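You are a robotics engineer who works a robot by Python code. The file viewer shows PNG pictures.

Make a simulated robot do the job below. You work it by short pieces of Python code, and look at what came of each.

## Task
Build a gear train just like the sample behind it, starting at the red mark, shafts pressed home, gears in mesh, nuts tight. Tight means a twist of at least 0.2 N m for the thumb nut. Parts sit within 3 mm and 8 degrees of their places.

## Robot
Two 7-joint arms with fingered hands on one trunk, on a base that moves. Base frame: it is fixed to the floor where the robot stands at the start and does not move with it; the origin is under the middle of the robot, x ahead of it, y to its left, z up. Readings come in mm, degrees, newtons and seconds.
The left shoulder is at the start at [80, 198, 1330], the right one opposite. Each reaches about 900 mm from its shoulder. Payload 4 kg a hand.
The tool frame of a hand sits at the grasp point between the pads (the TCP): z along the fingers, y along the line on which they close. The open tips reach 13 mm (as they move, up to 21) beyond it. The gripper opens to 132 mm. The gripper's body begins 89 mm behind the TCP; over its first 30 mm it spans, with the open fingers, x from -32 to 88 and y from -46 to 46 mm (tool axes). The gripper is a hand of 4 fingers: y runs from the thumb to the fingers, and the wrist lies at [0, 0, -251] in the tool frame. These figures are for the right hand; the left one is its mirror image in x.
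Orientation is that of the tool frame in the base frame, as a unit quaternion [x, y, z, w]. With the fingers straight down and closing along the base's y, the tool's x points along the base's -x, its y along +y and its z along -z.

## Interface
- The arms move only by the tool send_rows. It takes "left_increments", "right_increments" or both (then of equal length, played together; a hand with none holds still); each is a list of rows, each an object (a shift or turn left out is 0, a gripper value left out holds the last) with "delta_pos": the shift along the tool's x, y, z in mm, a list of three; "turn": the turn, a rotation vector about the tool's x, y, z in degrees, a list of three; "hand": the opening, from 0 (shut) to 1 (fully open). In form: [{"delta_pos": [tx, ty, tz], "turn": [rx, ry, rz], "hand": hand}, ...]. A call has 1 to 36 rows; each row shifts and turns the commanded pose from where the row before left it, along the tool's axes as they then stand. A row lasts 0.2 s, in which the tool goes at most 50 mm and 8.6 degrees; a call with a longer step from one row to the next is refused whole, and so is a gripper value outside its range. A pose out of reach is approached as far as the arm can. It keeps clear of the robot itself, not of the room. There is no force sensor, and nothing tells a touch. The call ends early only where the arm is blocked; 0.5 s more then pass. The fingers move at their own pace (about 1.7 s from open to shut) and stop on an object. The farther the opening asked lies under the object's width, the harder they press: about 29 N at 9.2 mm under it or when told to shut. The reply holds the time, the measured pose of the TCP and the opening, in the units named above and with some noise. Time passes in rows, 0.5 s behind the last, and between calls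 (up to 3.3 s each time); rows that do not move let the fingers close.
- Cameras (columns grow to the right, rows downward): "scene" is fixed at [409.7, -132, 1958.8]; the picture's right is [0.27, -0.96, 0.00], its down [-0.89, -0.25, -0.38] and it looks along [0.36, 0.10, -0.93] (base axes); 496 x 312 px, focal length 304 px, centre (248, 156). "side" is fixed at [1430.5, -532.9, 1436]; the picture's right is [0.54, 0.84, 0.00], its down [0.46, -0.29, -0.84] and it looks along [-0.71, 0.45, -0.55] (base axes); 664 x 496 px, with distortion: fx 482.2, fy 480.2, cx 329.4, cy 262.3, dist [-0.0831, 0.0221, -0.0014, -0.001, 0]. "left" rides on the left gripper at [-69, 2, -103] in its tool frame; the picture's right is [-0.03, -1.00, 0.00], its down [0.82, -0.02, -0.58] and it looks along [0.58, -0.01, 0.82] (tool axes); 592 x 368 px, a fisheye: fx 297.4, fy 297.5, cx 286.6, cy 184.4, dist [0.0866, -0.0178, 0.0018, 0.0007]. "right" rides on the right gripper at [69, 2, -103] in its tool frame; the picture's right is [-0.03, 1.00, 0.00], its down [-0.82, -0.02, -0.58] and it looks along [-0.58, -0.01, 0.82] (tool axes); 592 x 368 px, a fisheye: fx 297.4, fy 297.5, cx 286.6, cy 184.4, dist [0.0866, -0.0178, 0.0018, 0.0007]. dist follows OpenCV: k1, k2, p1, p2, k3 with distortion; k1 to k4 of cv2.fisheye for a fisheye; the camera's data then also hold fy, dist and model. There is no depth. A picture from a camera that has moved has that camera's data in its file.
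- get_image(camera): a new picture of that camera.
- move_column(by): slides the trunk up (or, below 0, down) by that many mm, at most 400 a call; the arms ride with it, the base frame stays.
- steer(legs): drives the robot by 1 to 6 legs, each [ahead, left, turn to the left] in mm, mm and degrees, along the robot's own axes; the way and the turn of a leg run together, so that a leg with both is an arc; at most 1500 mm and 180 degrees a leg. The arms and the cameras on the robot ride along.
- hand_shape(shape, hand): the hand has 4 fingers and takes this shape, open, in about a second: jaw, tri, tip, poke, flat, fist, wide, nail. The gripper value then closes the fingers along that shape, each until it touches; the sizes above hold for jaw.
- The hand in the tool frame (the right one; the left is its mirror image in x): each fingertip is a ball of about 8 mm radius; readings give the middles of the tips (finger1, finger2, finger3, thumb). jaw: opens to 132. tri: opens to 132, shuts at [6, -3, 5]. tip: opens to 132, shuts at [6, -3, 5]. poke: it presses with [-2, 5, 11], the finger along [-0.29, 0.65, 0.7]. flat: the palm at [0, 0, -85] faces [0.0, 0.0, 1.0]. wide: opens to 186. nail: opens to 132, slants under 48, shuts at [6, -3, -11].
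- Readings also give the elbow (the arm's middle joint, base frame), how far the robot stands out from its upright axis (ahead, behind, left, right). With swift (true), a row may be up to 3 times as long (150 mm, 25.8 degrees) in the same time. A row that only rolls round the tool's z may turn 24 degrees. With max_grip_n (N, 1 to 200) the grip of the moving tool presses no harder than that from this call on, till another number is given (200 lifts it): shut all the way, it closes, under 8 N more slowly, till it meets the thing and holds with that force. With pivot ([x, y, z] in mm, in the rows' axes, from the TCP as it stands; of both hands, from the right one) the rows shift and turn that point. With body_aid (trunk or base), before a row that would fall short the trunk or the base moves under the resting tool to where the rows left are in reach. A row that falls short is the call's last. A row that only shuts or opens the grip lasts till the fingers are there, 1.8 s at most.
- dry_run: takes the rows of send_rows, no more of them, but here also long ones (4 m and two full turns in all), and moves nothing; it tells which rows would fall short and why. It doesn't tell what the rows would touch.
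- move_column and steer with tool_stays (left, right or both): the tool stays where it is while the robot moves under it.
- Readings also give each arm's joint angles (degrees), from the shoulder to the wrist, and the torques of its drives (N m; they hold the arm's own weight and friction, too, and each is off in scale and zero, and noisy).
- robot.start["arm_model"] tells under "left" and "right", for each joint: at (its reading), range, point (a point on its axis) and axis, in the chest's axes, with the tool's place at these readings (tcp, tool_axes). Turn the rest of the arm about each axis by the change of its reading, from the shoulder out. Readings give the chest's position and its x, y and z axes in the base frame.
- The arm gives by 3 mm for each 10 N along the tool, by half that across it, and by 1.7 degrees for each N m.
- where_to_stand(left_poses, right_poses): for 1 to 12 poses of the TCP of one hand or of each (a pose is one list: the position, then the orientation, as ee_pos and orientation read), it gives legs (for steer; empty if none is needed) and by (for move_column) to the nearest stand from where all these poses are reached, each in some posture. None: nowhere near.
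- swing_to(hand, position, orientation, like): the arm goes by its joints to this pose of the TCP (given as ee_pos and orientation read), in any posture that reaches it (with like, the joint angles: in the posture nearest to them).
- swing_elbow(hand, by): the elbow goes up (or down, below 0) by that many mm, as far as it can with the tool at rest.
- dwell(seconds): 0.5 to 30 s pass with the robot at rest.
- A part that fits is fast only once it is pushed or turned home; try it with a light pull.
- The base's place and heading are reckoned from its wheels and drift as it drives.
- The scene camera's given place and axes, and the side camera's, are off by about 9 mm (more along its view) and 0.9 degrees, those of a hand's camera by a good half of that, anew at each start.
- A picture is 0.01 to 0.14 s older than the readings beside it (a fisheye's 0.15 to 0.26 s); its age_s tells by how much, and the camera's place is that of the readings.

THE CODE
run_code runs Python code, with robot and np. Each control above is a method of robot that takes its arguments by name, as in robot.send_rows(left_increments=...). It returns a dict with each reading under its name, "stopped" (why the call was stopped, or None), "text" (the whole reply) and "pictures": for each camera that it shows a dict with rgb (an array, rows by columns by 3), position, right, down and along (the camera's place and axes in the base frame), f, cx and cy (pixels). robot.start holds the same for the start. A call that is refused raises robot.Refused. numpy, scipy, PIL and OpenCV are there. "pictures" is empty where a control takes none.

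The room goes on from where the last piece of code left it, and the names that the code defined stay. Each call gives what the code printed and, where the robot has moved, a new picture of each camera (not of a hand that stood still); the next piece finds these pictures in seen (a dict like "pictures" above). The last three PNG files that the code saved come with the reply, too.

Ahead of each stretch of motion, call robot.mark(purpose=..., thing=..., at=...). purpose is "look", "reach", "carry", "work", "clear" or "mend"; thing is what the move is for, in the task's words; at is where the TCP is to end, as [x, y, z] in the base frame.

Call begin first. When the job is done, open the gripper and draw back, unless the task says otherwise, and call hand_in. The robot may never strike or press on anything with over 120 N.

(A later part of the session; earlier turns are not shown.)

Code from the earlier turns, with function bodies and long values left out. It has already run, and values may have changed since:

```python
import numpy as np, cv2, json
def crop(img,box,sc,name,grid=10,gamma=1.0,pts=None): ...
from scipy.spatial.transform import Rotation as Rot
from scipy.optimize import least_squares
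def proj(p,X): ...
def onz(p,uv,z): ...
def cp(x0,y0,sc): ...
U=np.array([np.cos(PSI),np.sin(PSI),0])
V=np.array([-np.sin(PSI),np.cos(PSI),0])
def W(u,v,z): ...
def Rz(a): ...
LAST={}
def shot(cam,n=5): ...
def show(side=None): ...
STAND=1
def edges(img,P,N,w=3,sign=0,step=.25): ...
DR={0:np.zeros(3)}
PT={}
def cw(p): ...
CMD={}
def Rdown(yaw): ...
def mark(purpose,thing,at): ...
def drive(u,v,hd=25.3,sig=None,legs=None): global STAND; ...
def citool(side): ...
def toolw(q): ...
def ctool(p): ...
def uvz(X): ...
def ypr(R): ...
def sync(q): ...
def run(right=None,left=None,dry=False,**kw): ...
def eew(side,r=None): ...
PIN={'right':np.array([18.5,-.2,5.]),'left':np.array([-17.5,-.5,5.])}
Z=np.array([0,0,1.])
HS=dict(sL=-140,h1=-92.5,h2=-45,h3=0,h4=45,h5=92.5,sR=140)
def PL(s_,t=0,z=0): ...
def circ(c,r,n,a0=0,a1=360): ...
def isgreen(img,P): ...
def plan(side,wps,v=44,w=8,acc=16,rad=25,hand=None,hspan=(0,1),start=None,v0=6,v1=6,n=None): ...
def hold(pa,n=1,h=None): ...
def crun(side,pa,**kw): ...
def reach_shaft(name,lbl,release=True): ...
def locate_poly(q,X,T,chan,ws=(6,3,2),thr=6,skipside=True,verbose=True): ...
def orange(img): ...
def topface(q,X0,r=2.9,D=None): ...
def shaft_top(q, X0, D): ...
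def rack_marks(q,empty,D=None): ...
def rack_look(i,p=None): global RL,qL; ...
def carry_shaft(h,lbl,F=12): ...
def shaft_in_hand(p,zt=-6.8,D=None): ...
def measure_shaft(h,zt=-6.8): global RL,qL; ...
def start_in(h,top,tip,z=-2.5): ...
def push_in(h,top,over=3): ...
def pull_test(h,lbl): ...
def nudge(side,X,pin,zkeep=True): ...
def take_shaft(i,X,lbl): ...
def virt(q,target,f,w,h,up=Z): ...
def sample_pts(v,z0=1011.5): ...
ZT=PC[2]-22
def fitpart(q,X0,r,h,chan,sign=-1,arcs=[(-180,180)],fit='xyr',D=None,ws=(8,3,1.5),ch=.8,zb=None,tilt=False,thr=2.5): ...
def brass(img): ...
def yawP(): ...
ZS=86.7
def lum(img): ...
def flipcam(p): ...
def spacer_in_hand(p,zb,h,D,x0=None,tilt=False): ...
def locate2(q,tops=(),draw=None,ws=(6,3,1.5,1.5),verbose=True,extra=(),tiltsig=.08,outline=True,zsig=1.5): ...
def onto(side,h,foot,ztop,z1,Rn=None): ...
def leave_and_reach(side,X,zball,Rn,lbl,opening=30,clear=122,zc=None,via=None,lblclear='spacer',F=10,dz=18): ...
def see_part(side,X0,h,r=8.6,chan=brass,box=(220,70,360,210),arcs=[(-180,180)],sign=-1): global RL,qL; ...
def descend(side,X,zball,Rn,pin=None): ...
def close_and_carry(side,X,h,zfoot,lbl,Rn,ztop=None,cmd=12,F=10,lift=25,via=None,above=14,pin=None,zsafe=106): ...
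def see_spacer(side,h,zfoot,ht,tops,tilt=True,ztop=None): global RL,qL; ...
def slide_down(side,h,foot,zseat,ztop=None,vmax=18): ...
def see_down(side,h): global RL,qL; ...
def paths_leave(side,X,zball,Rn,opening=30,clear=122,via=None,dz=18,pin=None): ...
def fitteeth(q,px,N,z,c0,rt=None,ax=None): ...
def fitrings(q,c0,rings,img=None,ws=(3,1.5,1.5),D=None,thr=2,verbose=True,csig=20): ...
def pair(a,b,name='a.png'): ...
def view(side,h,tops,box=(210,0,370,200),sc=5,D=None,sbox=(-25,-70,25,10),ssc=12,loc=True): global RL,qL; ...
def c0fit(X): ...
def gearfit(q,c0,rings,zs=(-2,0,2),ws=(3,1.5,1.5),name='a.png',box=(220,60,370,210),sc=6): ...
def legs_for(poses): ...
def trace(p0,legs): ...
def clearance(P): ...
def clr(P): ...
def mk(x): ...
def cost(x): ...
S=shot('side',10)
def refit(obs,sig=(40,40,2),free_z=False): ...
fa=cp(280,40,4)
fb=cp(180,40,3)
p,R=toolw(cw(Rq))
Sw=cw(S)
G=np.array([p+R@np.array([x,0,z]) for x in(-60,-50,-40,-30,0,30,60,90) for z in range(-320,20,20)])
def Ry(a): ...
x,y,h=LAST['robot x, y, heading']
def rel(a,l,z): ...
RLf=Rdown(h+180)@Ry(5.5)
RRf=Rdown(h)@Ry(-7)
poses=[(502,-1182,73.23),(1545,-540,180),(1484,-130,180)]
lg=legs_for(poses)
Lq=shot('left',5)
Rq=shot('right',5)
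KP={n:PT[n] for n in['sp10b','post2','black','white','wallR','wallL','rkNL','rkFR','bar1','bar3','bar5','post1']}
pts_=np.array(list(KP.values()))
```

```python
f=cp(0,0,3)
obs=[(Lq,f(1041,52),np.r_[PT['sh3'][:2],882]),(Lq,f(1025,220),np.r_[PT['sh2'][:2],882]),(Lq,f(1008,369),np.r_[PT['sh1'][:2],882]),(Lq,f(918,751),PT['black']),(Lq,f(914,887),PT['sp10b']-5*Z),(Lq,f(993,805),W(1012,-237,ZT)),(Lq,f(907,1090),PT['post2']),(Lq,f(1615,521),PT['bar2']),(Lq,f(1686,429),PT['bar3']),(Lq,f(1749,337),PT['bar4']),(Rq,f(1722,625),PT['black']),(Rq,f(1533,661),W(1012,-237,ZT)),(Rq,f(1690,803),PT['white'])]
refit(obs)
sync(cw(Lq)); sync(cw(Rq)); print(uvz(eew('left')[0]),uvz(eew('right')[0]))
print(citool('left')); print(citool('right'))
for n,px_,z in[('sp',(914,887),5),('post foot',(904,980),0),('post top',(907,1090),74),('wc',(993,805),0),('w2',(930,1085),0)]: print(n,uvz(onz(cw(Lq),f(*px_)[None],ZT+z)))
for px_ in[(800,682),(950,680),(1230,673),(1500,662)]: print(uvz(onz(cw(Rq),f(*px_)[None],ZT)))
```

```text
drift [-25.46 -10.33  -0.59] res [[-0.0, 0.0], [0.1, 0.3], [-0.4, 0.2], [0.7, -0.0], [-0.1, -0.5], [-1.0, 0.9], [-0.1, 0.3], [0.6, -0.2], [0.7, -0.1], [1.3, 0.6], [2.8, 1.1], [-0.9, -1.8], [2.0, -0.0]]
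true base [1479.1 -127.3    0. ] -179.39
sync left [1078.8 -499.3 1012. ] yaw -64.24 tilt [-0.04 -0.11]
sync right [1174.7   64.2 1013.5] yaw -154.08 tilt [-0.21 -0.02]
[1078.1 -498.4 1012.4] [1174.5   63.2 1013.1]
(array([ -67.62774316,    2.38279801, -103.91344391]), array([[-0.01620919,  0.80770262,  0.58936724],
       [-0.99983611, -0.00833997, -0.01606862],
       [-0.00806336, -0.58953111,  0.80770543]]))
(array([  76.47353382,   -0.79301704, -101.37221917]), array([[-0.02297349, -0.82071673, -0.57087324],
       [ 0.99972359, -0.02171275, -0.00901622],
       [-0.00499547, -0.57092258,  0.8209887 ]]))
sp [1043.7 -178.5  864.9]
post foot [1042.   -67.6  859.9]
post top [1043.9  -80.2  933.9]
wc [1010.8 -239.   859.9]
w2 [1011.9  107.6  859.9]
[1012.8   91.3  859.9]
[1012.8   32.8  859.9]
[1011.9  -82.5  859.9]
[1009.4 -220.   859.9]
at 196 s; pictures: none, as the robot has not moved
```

```python
side='left'
PT['sp10b']=W(1044,-179,ZT+10); PT['post2']=W(1044,-80,ZT+74)
RLf=Rdown(25.0)@Ry(5.5); PFL=np.array([18.3,-.5,5])
hv=W(1058,-179,ZT+26)-RLf@PFL
mark('reach','short spacer',W(1044,-179,ZT+10)-RLf@PFL)
pa=plan(side,[(W(1110,-330,975),Rdown(0)@Ry(4)),(hv+U*18+Z*22-V*8,RLf),(hv,RLf)],hand=30/132,hspan=(0,.7),rad=40,v1=4)
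crun(side,hold(pa))
RL=shot(side); qL=cw(RL); p,R=toolw(qL); print(uvz(p),ypr(R),LAST['left_fingertips'])
crop(RL['f32'],(200,100,380,280),6,'a.png',grid=10,gamma=.7,pts=proj(qL,np.r_[circ(PT['sp10b'],9,24)[0],[p+R@np.array(t) for t in LAST['left_fingertips']]]))
```

```text
left t 200.4 cmd [1076.7 -178.6  889.1] ee-cmd [-1.8  3.  -1.2] yaw 25.09 tilt [-5.41 -0.04] w 29.9 chest 1401.2 stop None tq [1.48, 7.3, 8.94, 6.91]
[1075.5 -177.   889.1] yaw 24.96 tilt [-5.53 -0.09] [[-18.2, 23.4, 6.4], [18.6, 22.3, 5.9], [18.0, -23.5, 5.7], [-17.7, -22.2, 4.7]]
at 200 s; pictures: scene, left, side, a.png
```

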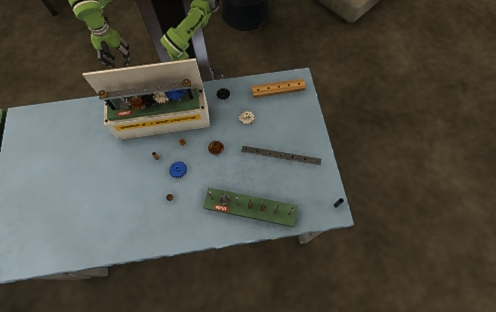

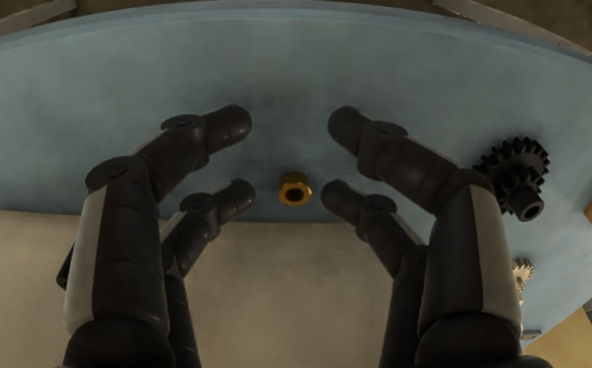

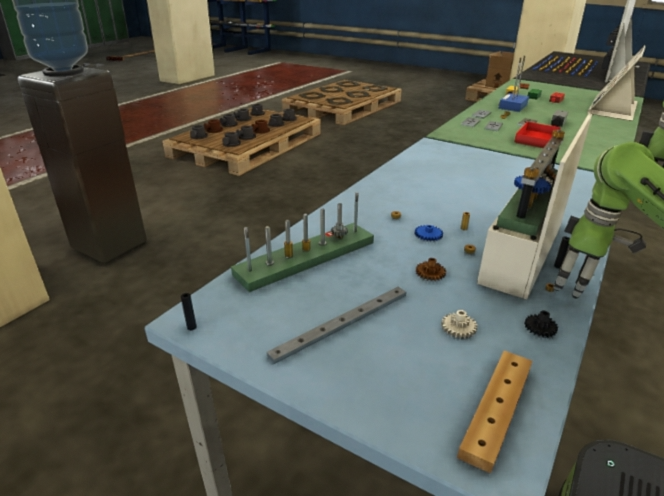

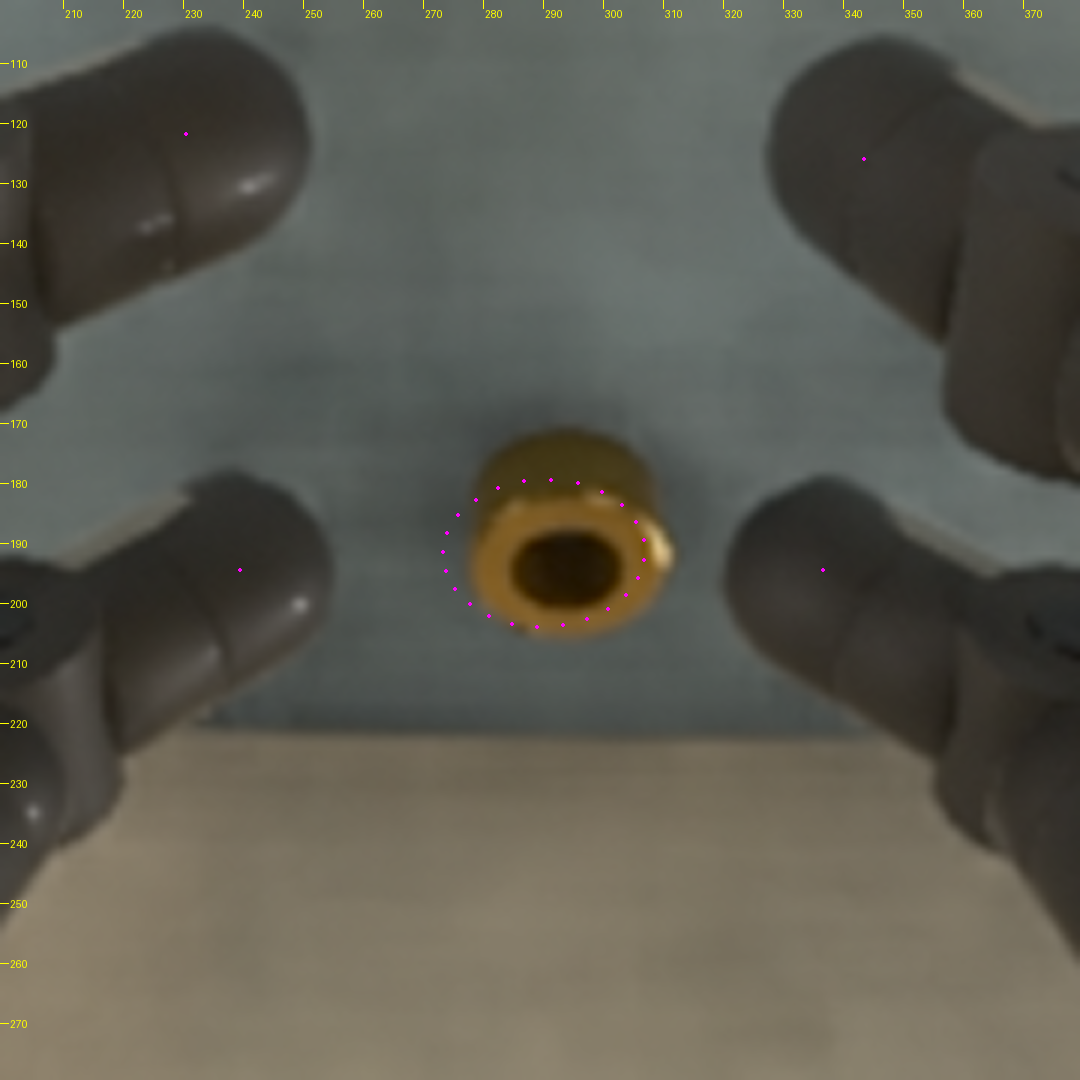

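```python
def fitball(s,t0,a0,a1,r=7.3,D=None):
    q=ctool(s); img=lum(s['f32']); x=np.r_[t0[0],t0[1],r]; a=np.radians(np.linspace(a0,a1,30))
    def PP(x_,dr=0):
        c=np.r_[x_[:2],t0[2]]; d=c-q['position']; d/=np.linalg.norm(d); e1=q['right']-d*(d@q['right']); e1/=np.linalg.norm(e1); e2=np.cross(d,e1)
        return proj(q,c+(x_[2]+dr)*(np.outer(np.cos(a),e1)+np.outer(np.sin(a),e2)))
    for w in(4,2,1.5):
        P=PP(x); N=PP(x,.3)-P; N/=np.linalg.norm(N,axis=1)[:,None]; E,st=edges(img,P,N,w=w+.5,sign=1)
        rr=least_squares(lambda x_:np.r_[((PP(x_)-E)*N).sum(1)/.3,(x_[2]-r)/.1],x,loss='soft_l1'); x=rr.x
    if D is not None: D.extend(PP(x))
    return x.round(2)
def balls(s,y=23,D=None):
    sg=1 if s['cam']=='right' else -1; out=[]
    for x_ in(18*sg,-18*sg):
        a=fitball(s,(x_,-y*sg,5.2),-75,55,D=D); b=fitball(s,(x_,y*sg,5.2),125,255,D=D); out.append((a,b,((a+b)/2)[:2]))
    return out
D=[]
for o in balls(RL,D=D): print('left',o)
for o in balls(Rq): print('right',o)
D2=[]; x,qu=fitpart(qL,np.r_[PT['sp10b'][:2]-2.3*V[:2]-2*U[:2],ZT],8.6,10,brass(RL['f32']),fit='xyr',D=D2,ws=(5,2,1.5)); X=x[:3]
print(uvz(X),x[3],qu,'tool',R.T@(X-p))
f=cp(200,100,6)
for px_ in[(260,730),(560,737),(820,738)]: print(uvz(onz(qL,f(*px_)[None],ZT)))
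S=shot('side',8); Sw=cw(S)
G=np.array([p+R@np.array([x_,0,z]) for x_ in(54,) for z in (-140,-120,-100)]+[W(1012.6,-179,z) for z in range(860,1100,20)])
pair(crop(RL['f32'],(200,100,380,240),5,None,grid=10,gamma=.7,pts=D+D2),crop(S['f32'],(520,190,620,310),8,None,grid=10,gamma=.8,pts=proj(Sw,G)))
```

```text
left (array([-18.09,  22.2 ,   7.42]), array([-17.85, -23.13,   7.49]), array([-17.97 ,  -0.465]))
left (array([18.48, 22.18,  7.37]), array([ 18.45, -23.04,   7.35]), array([18.465, -0.43 ]))
right (array([ 18.91, -23.24,   7.65]), array([19.02, 22.36,  7.42]), array([18.965, -0.44 ]))
right (array([-18.1 , -22.25,   7.47]), array([-17.58,  22.5 ,   7.31]), array([-17.84 ,   0.125]))
[1041.8 -181.1  859.9] 8.579170053155114 (72, 0.1) tool [30.63256957 -4.24079542 32.28877718]
[1008.9 -149.4  859.9]
[1008.  -181.6  859.9]
[1007.6 -209.8  859.9]
at 200 s; pictures: a.png
```

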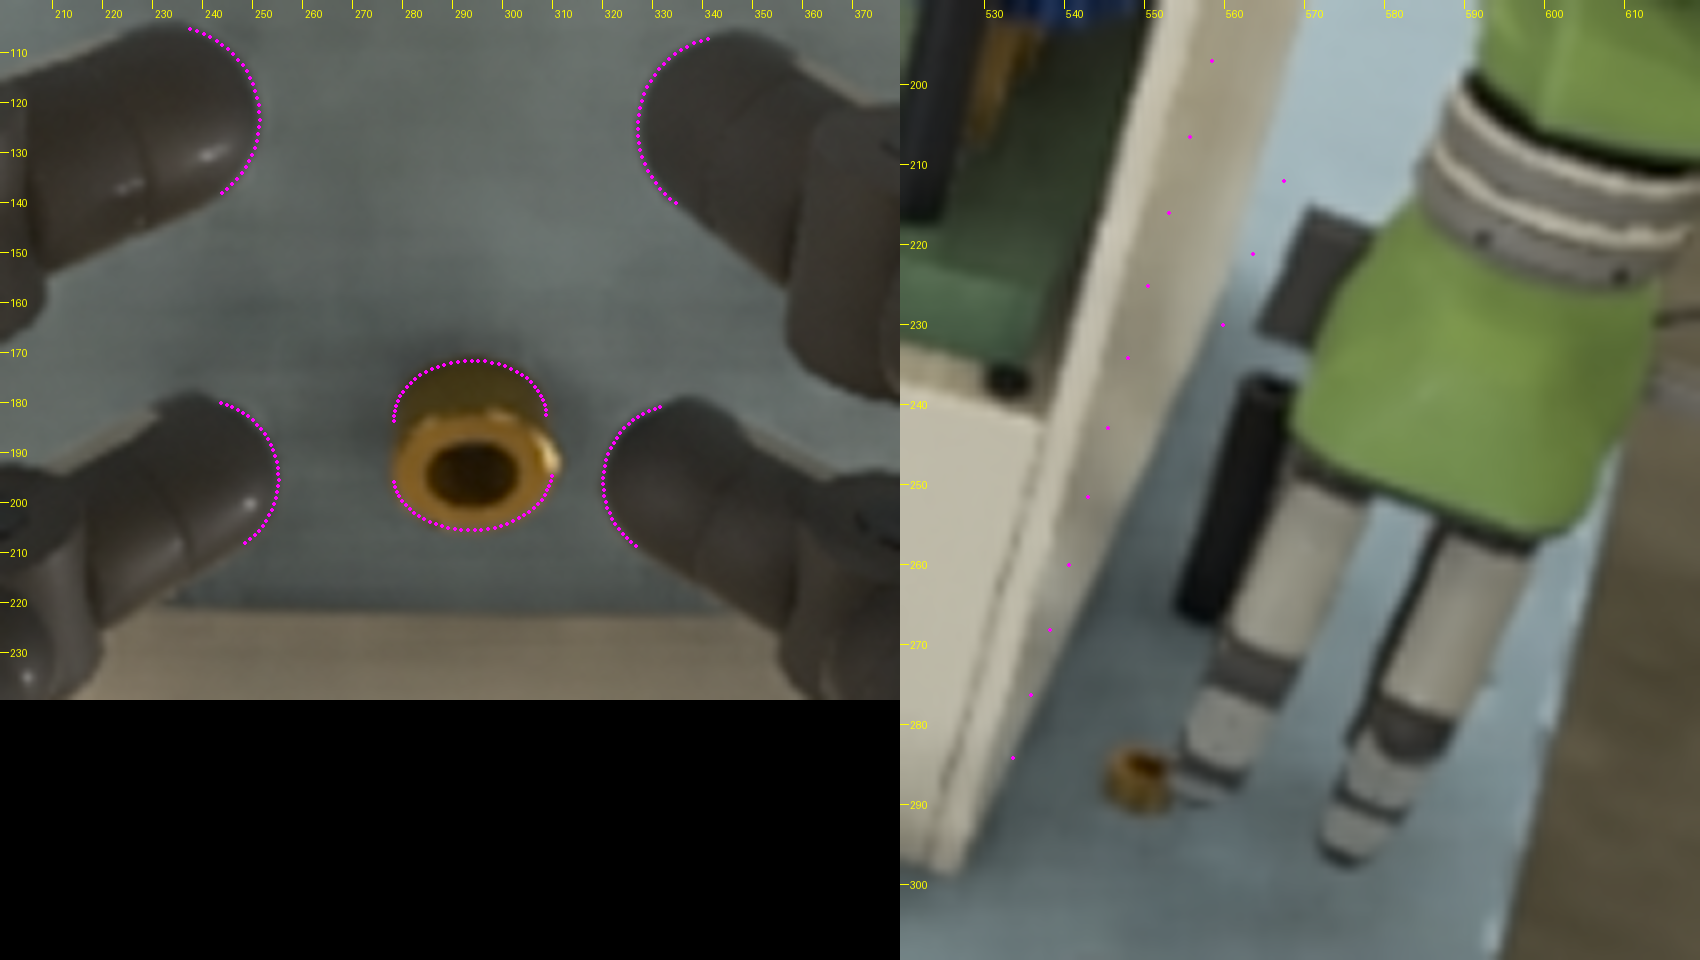

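```python
PFL=np.array([18.47,-.43,5.2]); PIN['left']=np.array([-17.97,-.46,5.2]); PFR=np.array([-17.84,0,5.2])
RLf=Rdown(24.6)@Ry(2.5)
p,R=toolw(qL); CMD[side]=(p,R)
tg=np.r_[X[:2],ZT+13.5]-RLf@PFL
run(**{side:hold(plan(side,[(tg+3*Z+1.5*U,RLf),(tg,RLf)],v=7,v1=3,rad=3,hand=28/132))})
def see_far(X0,h,box=(200,100,380,240),sbox=(520,150,640,310),r=8.6,chan=brass,sign=-1,arcs=[(-180,180)]):
    global RL,qL
    RL=shot(side); qL=cw(RL); p,R=toolw(qL); D2=[]
    x,qu=fitpart(qL,np.r_[X0[:2],ZT],r,h,chan(RL['f32']),fit='xyr',D=D2,ws=(6,2,1.5),sign=sign,arcs=arcs); X=x[:3]
    print(uvz(X),x[3].round(2),qu,'tool',uvz(p),uvz(eew(side)[0]),ypr(R),'in tool',(R.T@(X+(h-1)*Z-p)).round(2),LAST[side+'_fingertips'])
    S=shot('side',8)
    pair(crop(RL['f32'],box,5,None,grid=10,gamma=.7,pts=D2),crop(S['f32'],sbox,6,None,grid=10,gamma=.8,pts=proj(cw(S),np.array([W(1012.6,X@V,z) for z in range(860,1150,20)]))))
    return X
X=see_far(X,10)
```

```text
left t 201.5 cmd [1060.5 -180.9  877.8] ee-cmd [-0.1  0.6 -0.2] yaw 24.73 tilt [-2.56  0.13] w 29.1 chest 1401.2 stop None tq [0.51, 8.51, 9.33, 6.81]
[1041.2 -178.2  859.9] 8.53 (72, 0.12) tool [1059.3 -180.4  876.5] [1060.4 -180.3  877.6] yaw 24.74 tilt [-2.52  0.06] in tool [17.73  2.02  8.44] [[-17.6, 22.4, 4.1], [17.9, 22.3, 4.8], [18.1, -21.3, 4.1], [-18.0, -22.6, 5.6]]
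at 202 s; pictures: scene, left, side, a.png
```

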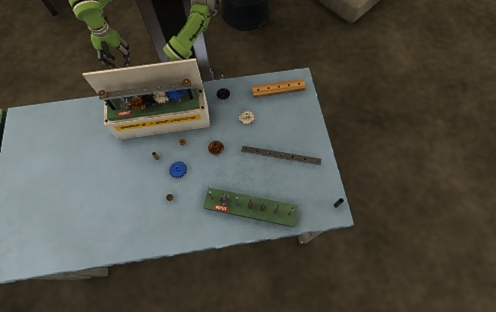

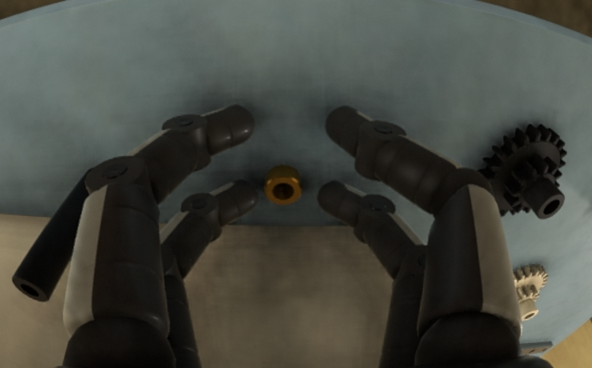

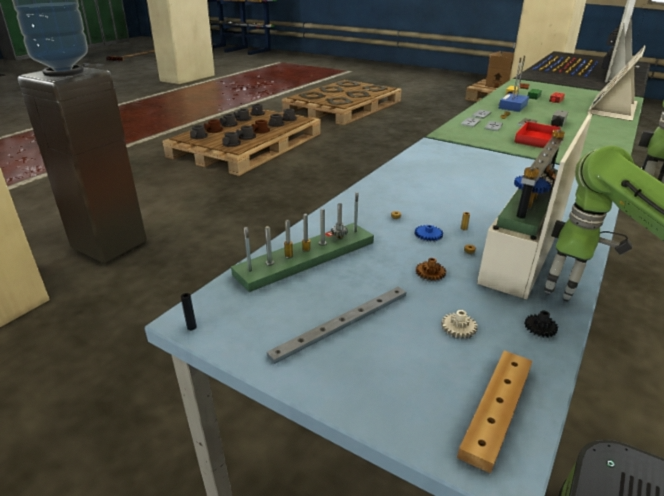

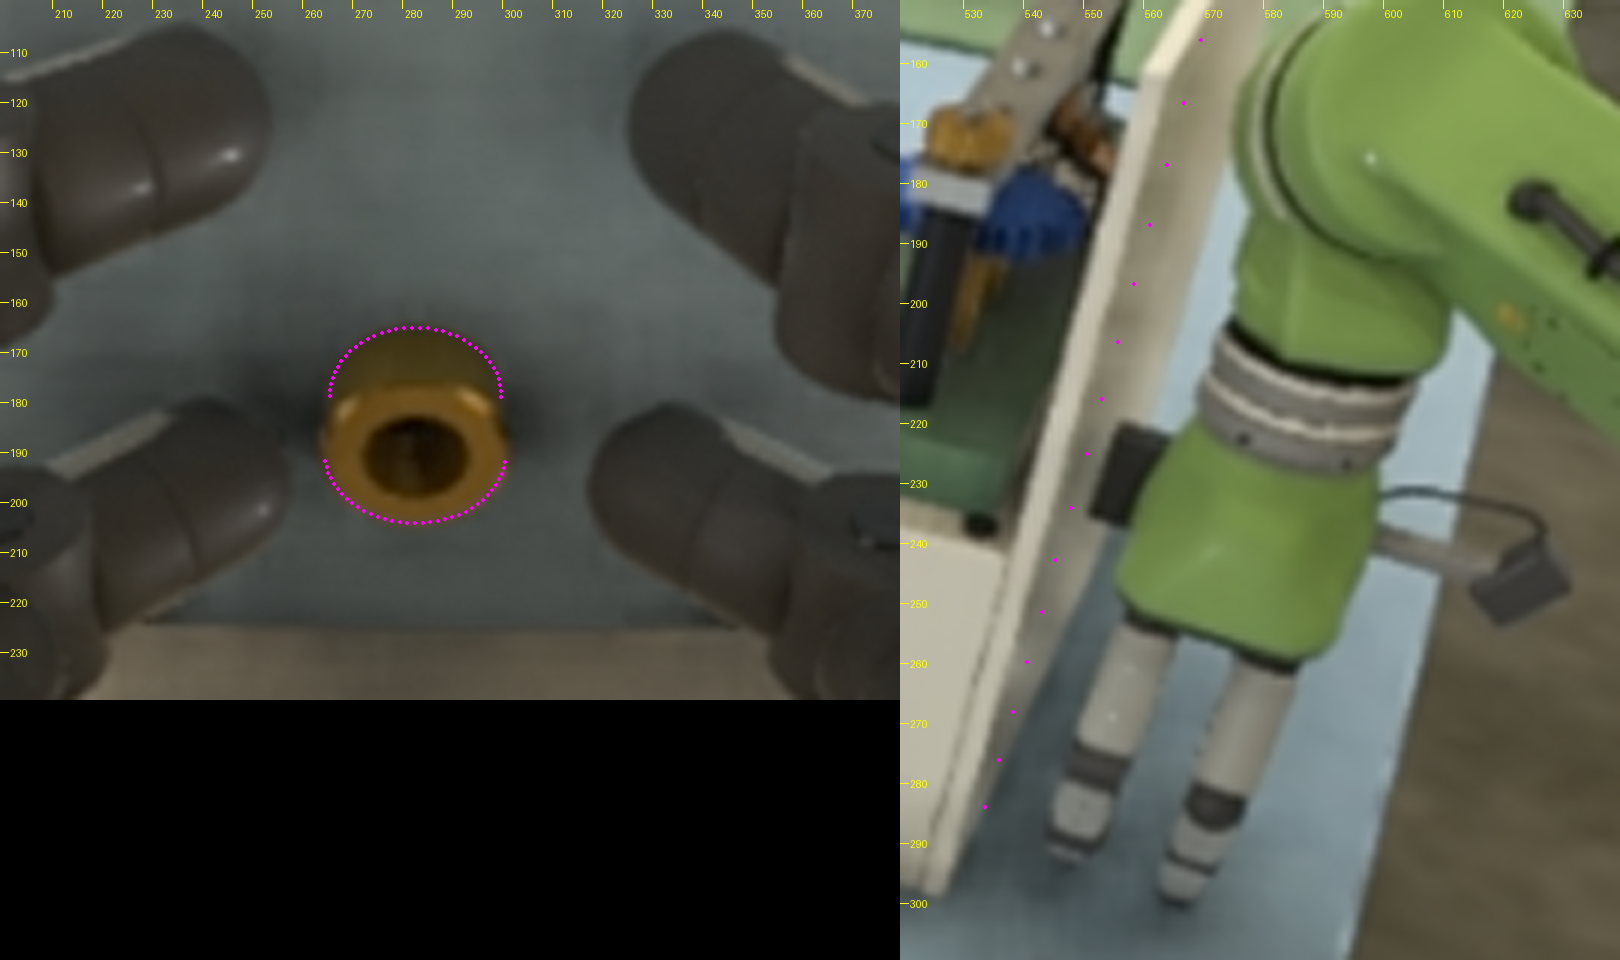

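```python
pc,Rc=CMD[side]; p1=pc+Rc@np.array([0,2.0,2.0]); p2=pc+Rc@np.array([-.1,2.3,4.4])
run(**{side:[(p1,Rc,None),(p2,Rc,None),(p2,Rc,None)]})
X=see_far(X,10)
```

```text
left t 202.2 cmd [1060.5 -178.6  873.4] ee-cmd [ 0.4 -0.3  0.2] yaw 24.71 tilt [-2.56  0.13] w 28.3 chest 1401.5 stop None tq [0.9, 6.6, 7.18, 5.37]
[1040.4 -179.3  859.9] 8.69 (72, 0.12) tool [1059.4 -178.8  875.6] [1060.9 -178.9  873.6] yaw 24.70 tilt [-2.54  0.08] in tool [18.75 -0.69  7.52] [[-17.9, 20.7, 5.2], [17.9, 22.3, 4.8], [17.6, -22.0, 5.6], [-18.0, -22.6, 5.6]]
at 202 s; pictures: scene, side, a.png
```

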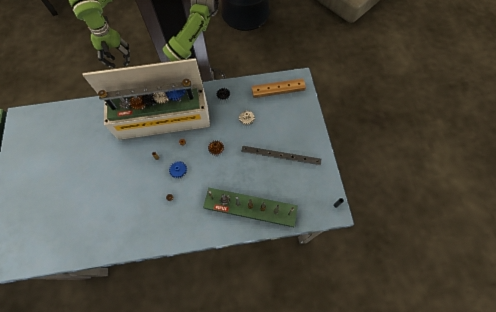

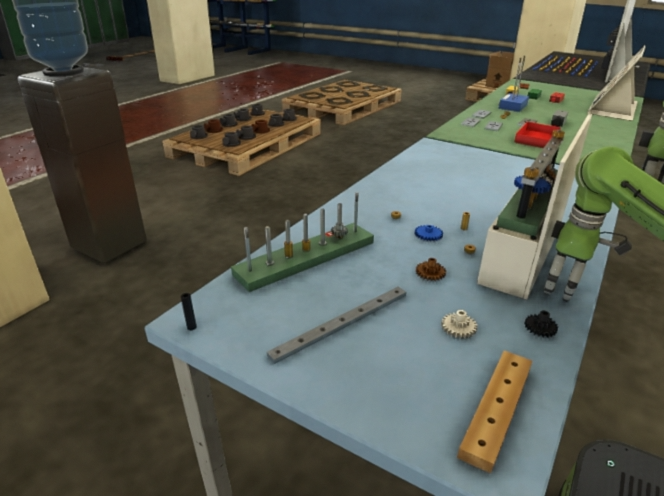

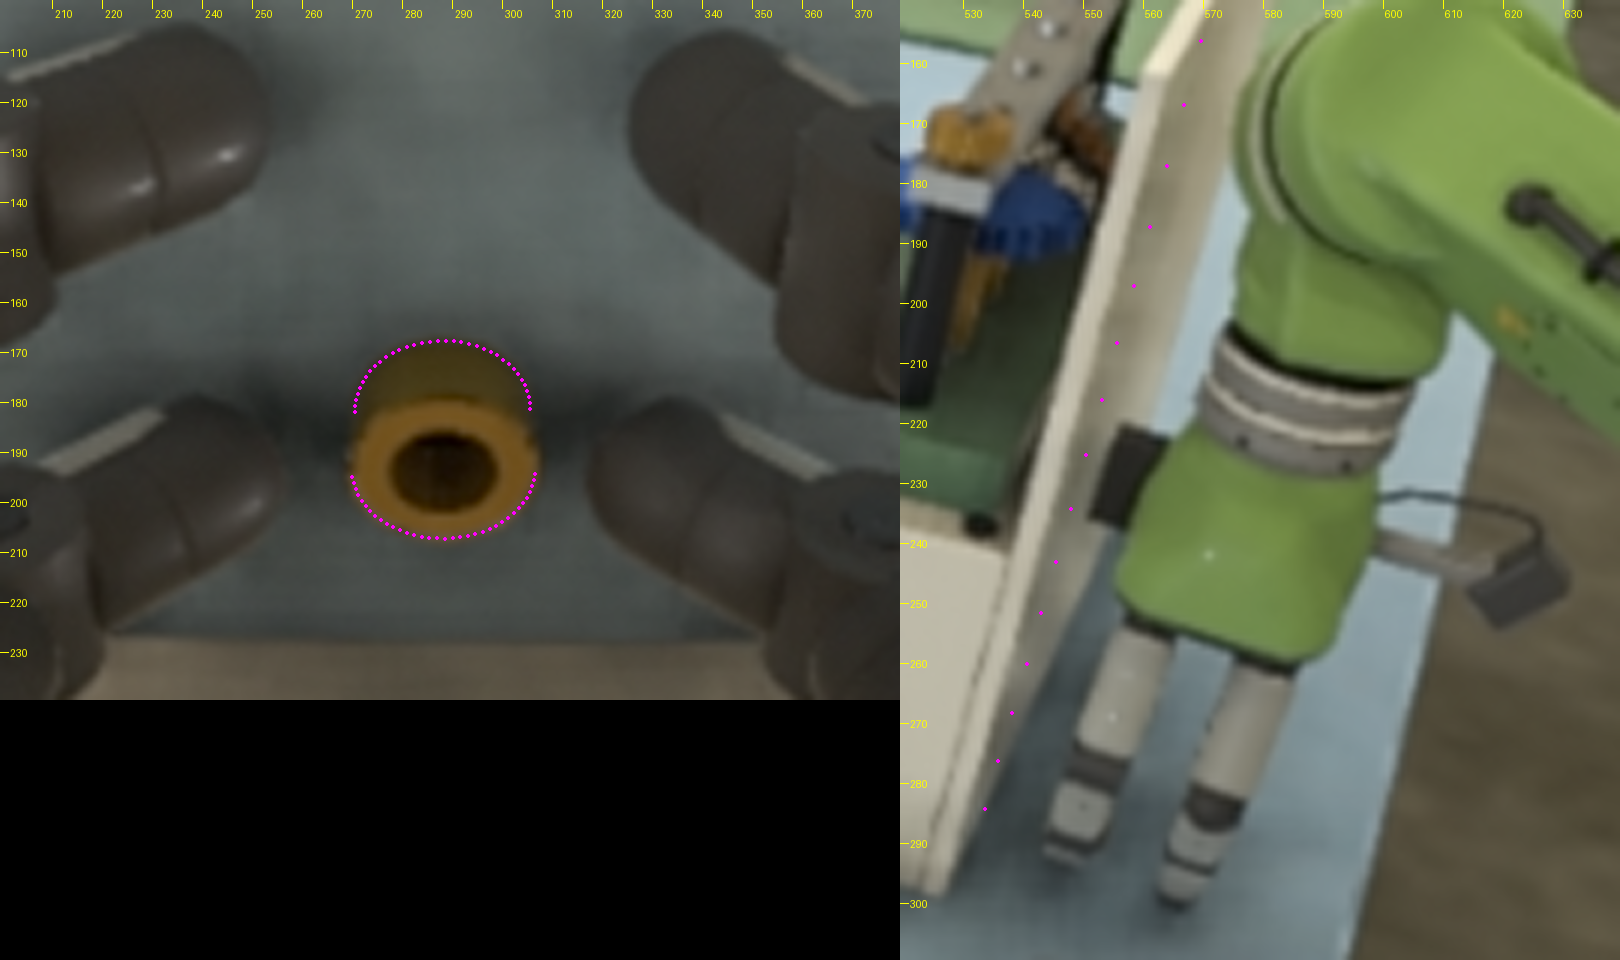

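```python
pc,Rc=CMD[side]; p2=pc+Rc@np.array([-1.4,-.2,-.9])
run(**{side:[(p2,Rc,None),(p2,Rc,None),(p2,Rc,12/132),(p2,Rc,None)]},max_grip_n=8); print(LAST['left_fingertips'])
RL=shot(side); qL=cw(RL); crop(RL['f32'],(220,100,360,240),7,'a.png',grid=10,gamma=.6)
```

```text
left t 203.6 cmd [1061.9 -178.8  874.2] ee-cmd [-0.2  1.6  0.4] yaw 24.70 tilt [-2.58  0.02] w 15.3 chest 1401.3 stop None tq [0.89, 7.85, 8.82, 6.17]
[[-18.3, 13.3, 3.3], [17.9, 15.0, 5.0], [18.0, -14.3, 4.9], [-18.0, -13.1, 3.6]]
at 204 s; pictures: scene, left, side, a.png
```

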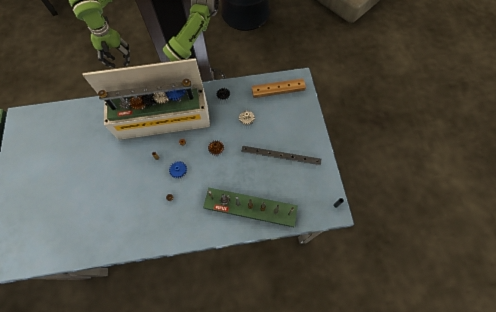

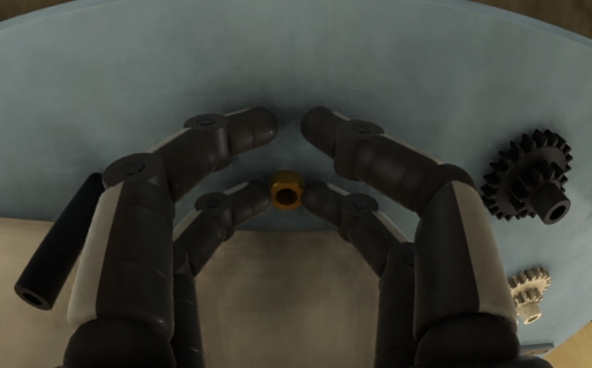

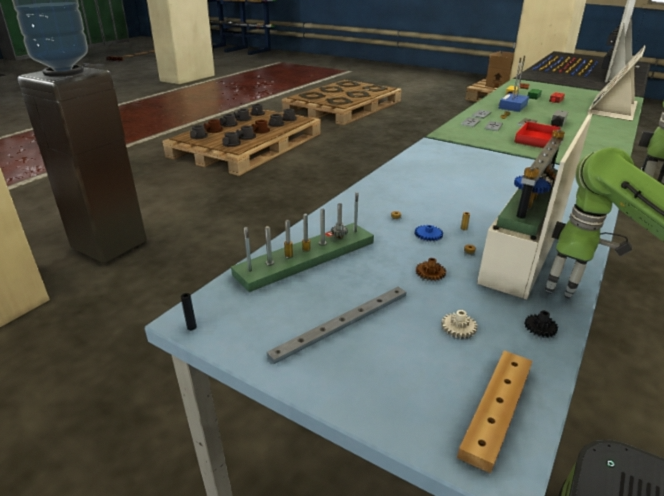

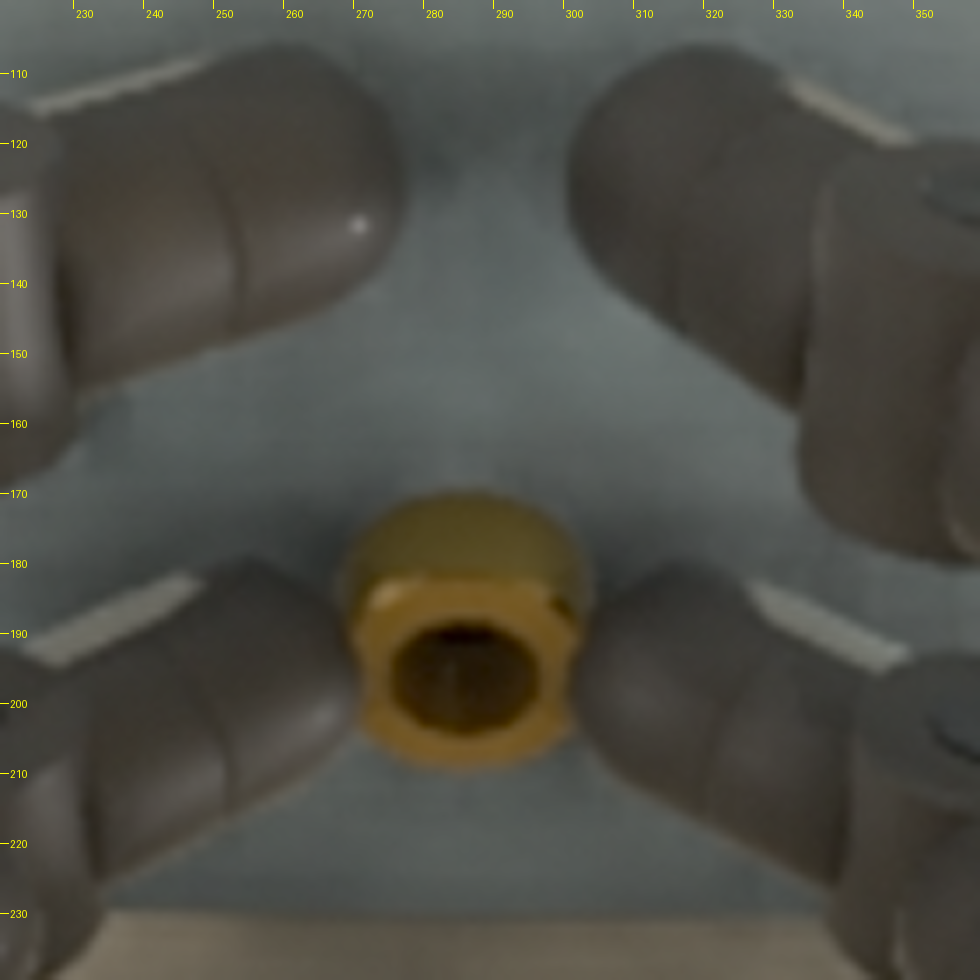

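```python
mark('carry','short spacer',PL(HS['h2'],0,30))
pc,Rc=CMD[side]
pa=plan(side,[(pc+10*Z+2*U,Rc,5),(pc+30*Z+30*U-10*V,Rc),(W(1105,-310,935),Rc)],v=25,v0=2,v1=6,acc=7,rad=10)
crun(side,hold(pa)); print(LAST['left_fingertips'])
RL=shot(side); qL=cw(RL); crop(RL['f32'],(220,100,360,240),7,'a.png',grid=10,gamma=.6); SPL=[RL]
```

```text
left t 206.7 cmd [1105. -310.  935.] ee-cmd [ 0.7 -0.4 -0.6] yaw 24.84 tilt [-2.59  0.02] w 11.8 chest 1400.1 stop None tq [0.81, 5.6, 8.83, 6.4]
[[-17.8, 13.9, 5.2], [17.7, 14.5, 6.5], [18.0, -14.3, 5.1], [-18.3, -13.4, 5.7]]
at 207 s; pictures: scene, left, side, a.png
```

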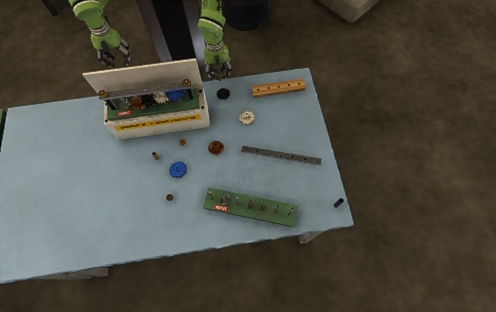

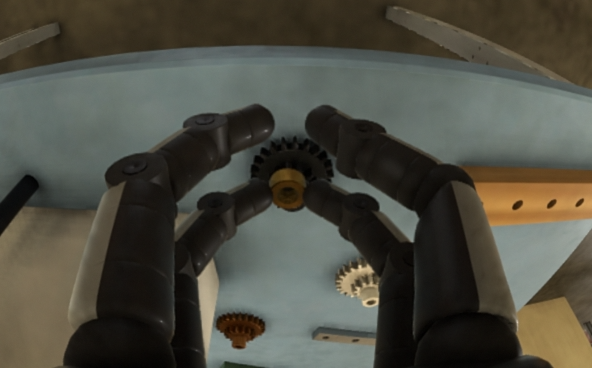

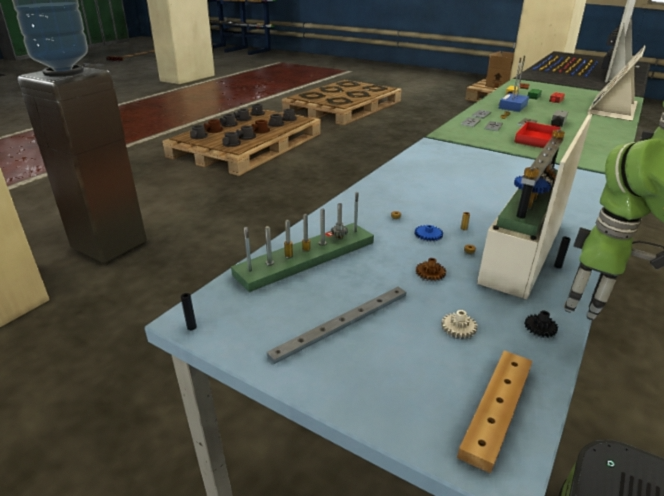

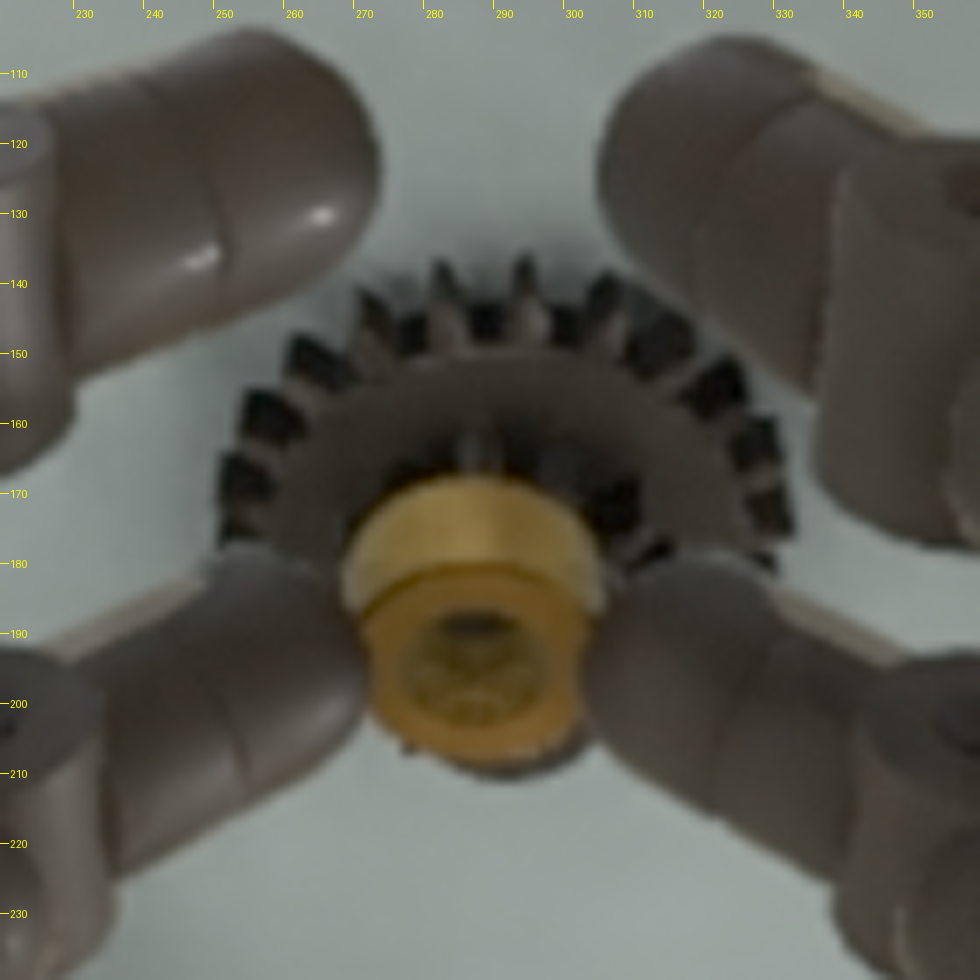

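```python
side='right'
RRf=Rdown(204.8)@Ry(-6); print(uvz(RRf[:,2]*100))
hv=W(1044+14,-80,ZT+78)-RRf@PFR
mark('reach','post',W(1044,-80,ZT+66)-RRf@PFR)
crun(side,hold(plan(side,[(hv+U*25+Z*18+V*10,RRf),(hv,RRf)],rad=30,v1=4,hand=30/132)))
RL=shot(side); qL=cw(RL); p,R=toolw(qL); print(uvz(p),uvz(eew(side)[0]),ypr(R))
crop(RL['f32'],(200,90,380,270),6,'a.png',grid=10,gamma=.6,pts=proj(qL,np.r_[circ(PT['post2'],8,24)[0],circ(PT['post2']-74*Z,8,24)[0]]))
```

```text
[-10.5   0.1 -99.5]
right t 208.8 cmd [1076.3  -80.2  941.2] ee-cmd [ 0.5  0.5 -0.8] yaw -155.51 tilt [-5.8  -0.15] w 28.6 chest 1398.4 stop None tq [1.0, 7.21, 10.5, 6.46]
[1075.1  -80.7  942.1] [1076.8  -79.7  940.4] yaw -155.36 tilt [-5.82 -0.21]
at 209 s; pictures: scene, right, side, a.png
```

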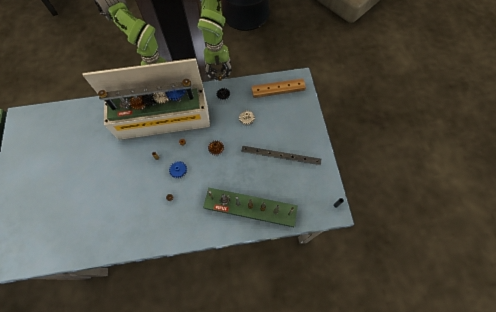

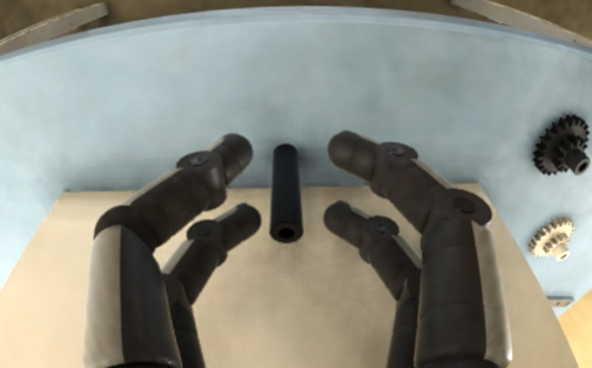

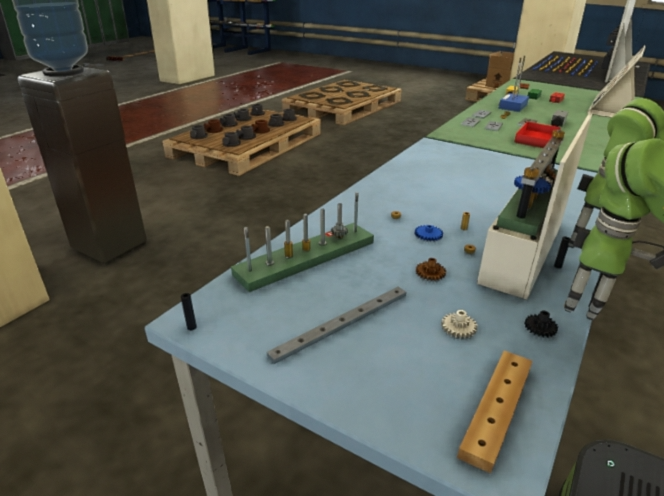

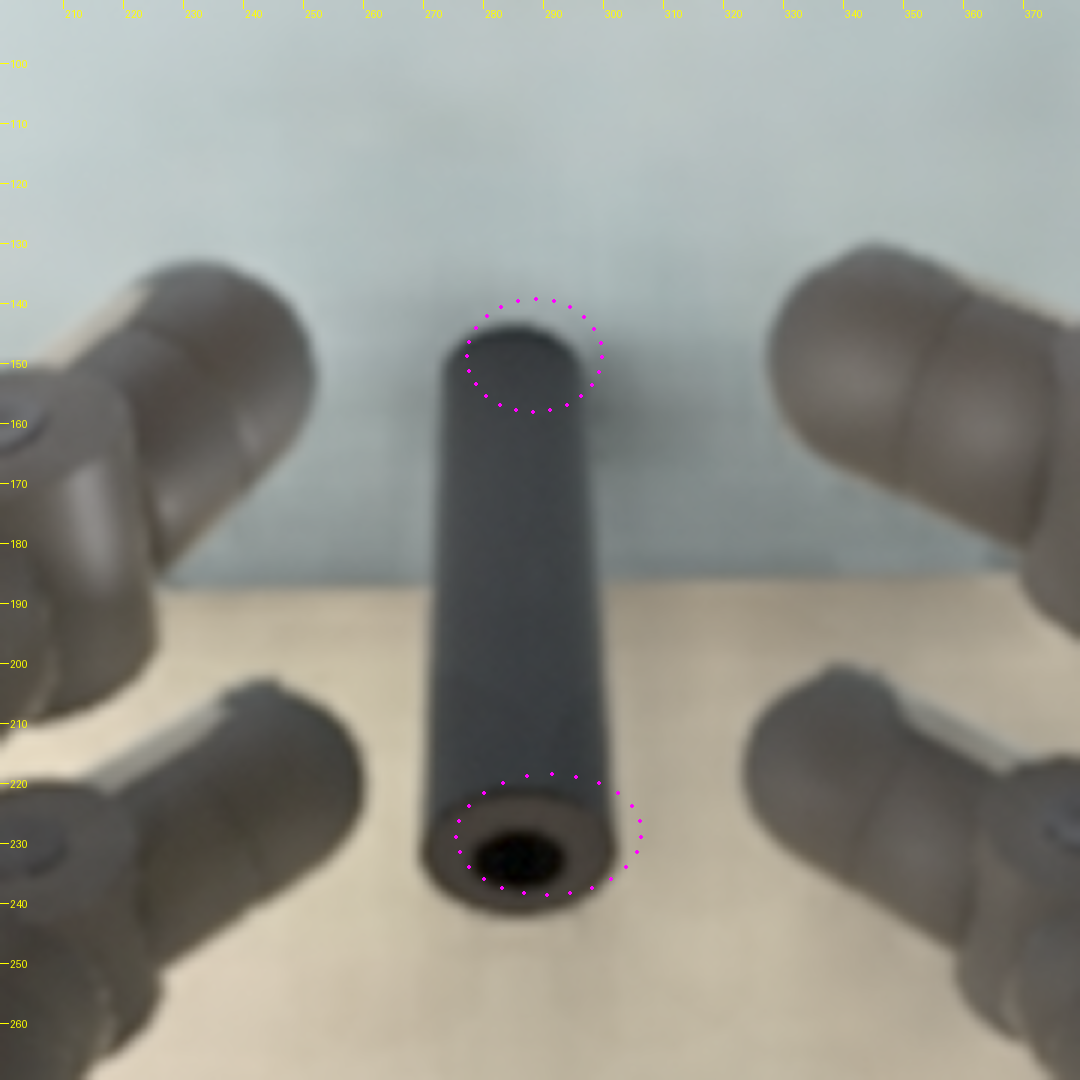

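```python
D=[]; X0=PT['post2']-74*Z-3*U+2.7*V
x,qu=fitpart(qL,X0,8.3,74,lum(RL['f32']),fit='xyrh',D=D,ws=(5,2,1.5),sign=1); X=x[:3]; print(uvz(X),x[3:5],qu,R.T@(X+x[4]*Z-p))
f=cp(200,90,6)
for px_ in[(260,587),(700,580),(980,572)]: print(uvz(onz(qL,f(*px_)[None],ZT)))
cc,rr,zz=fitrings(qL,X,[(3.7,1,ZT+x[4],.1,[(-180,180)],1)],img=lum(RL['f32']),D=D); print(uvz(np.r_[cc,0]))
crop(RL['f32'],(240,130,340,260),7,'a.png',grid=10,gamma=.6,pts=D)
```

```text
[1040.5  -77.3  859.9] [ 8.61850634 73.7601943 ] (130, 0.11) [-33.64230428  -3.06971127  11.94498596]
[1009.6  -43.   859.9]
[1008.2 -100.6  859.9]
[1008.  -138.   859.9]
rings r [4.21] z [933.64] n [72] med [0.08]
[1040.6  -77.3    0. ]
at 209 s; pictures: a.png
```

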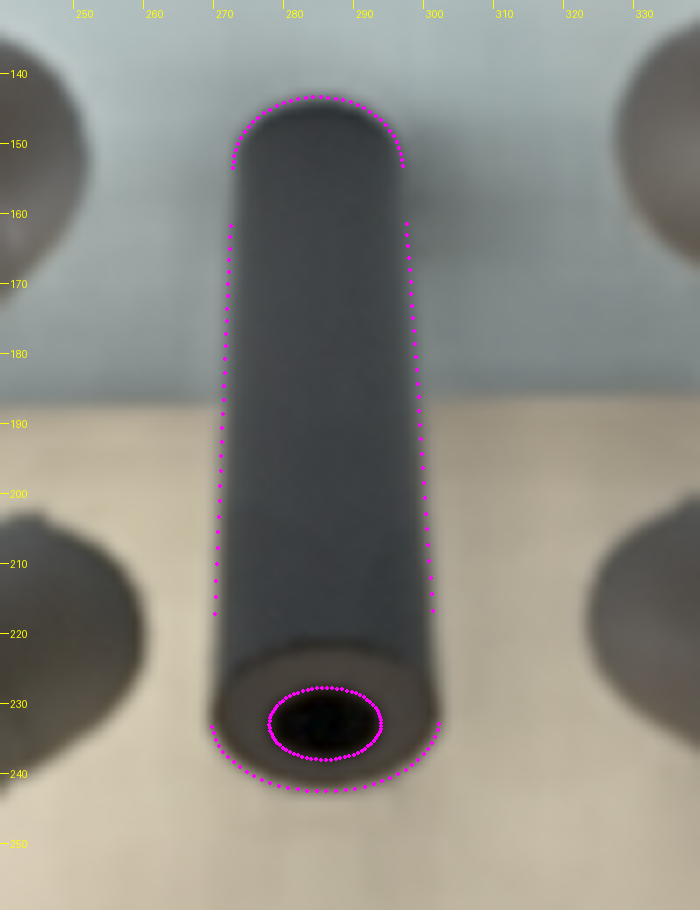

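```python
p,R=toolw(qL); p[2]=.5*(p[2]+eew(side)[0][2]); CMD[side]=(p,R)
RRf=Rdown(204.6)@Ry(-5.5)
tg=np.r_[X[:2],ZT+67]+.8*U-RRf@PFR
run(**{side:hold(plan(side,[(tg,RRf)],v=8,v1=3,hand=28/132))})
RL=shot(side); qL=cw(RL); p,R=toolw(qL); D=[]
x,qu=fitpart(qL,X,8.6,73.8,lum(RL['f32']),fit='xyrh',D=D,ws=(6,2,1.5),sign=1); X=x[:3]; print(uvz(X),x[3:5],qu,uvz(p),uvz(eew(side)[0]),'top',R.T@(X+x[4]*Z-p),'pinch',R.T@(X+66*Z-p))
crop(RL['f32'],(220,110,360,260),6,'a.png',grid=10,gamma=.6,pts=D)
```

```text
right t 210.8 cmd [1059.6  -77.5  930.3] ee-cmd [0.5 2.3 0.2] yaw -155.23 tilt [-5.78  0.42] w 27.4 chest 1392.8 stop None tq [0.49, 7.72, 10.76, 6.21]
[1042.2  -77.1  859.9] [ 8.57154792 73.26344532] (130, 0.14) [1059.6  -76.9  930.4] [1060.1  -75.3  930.5] top [-17.59482347   0.33799211  -0.94255828] pinch [-16.86696364   0.38033439   6.28420207]
at 211 s; pictures: scene, right, side, a.png
```

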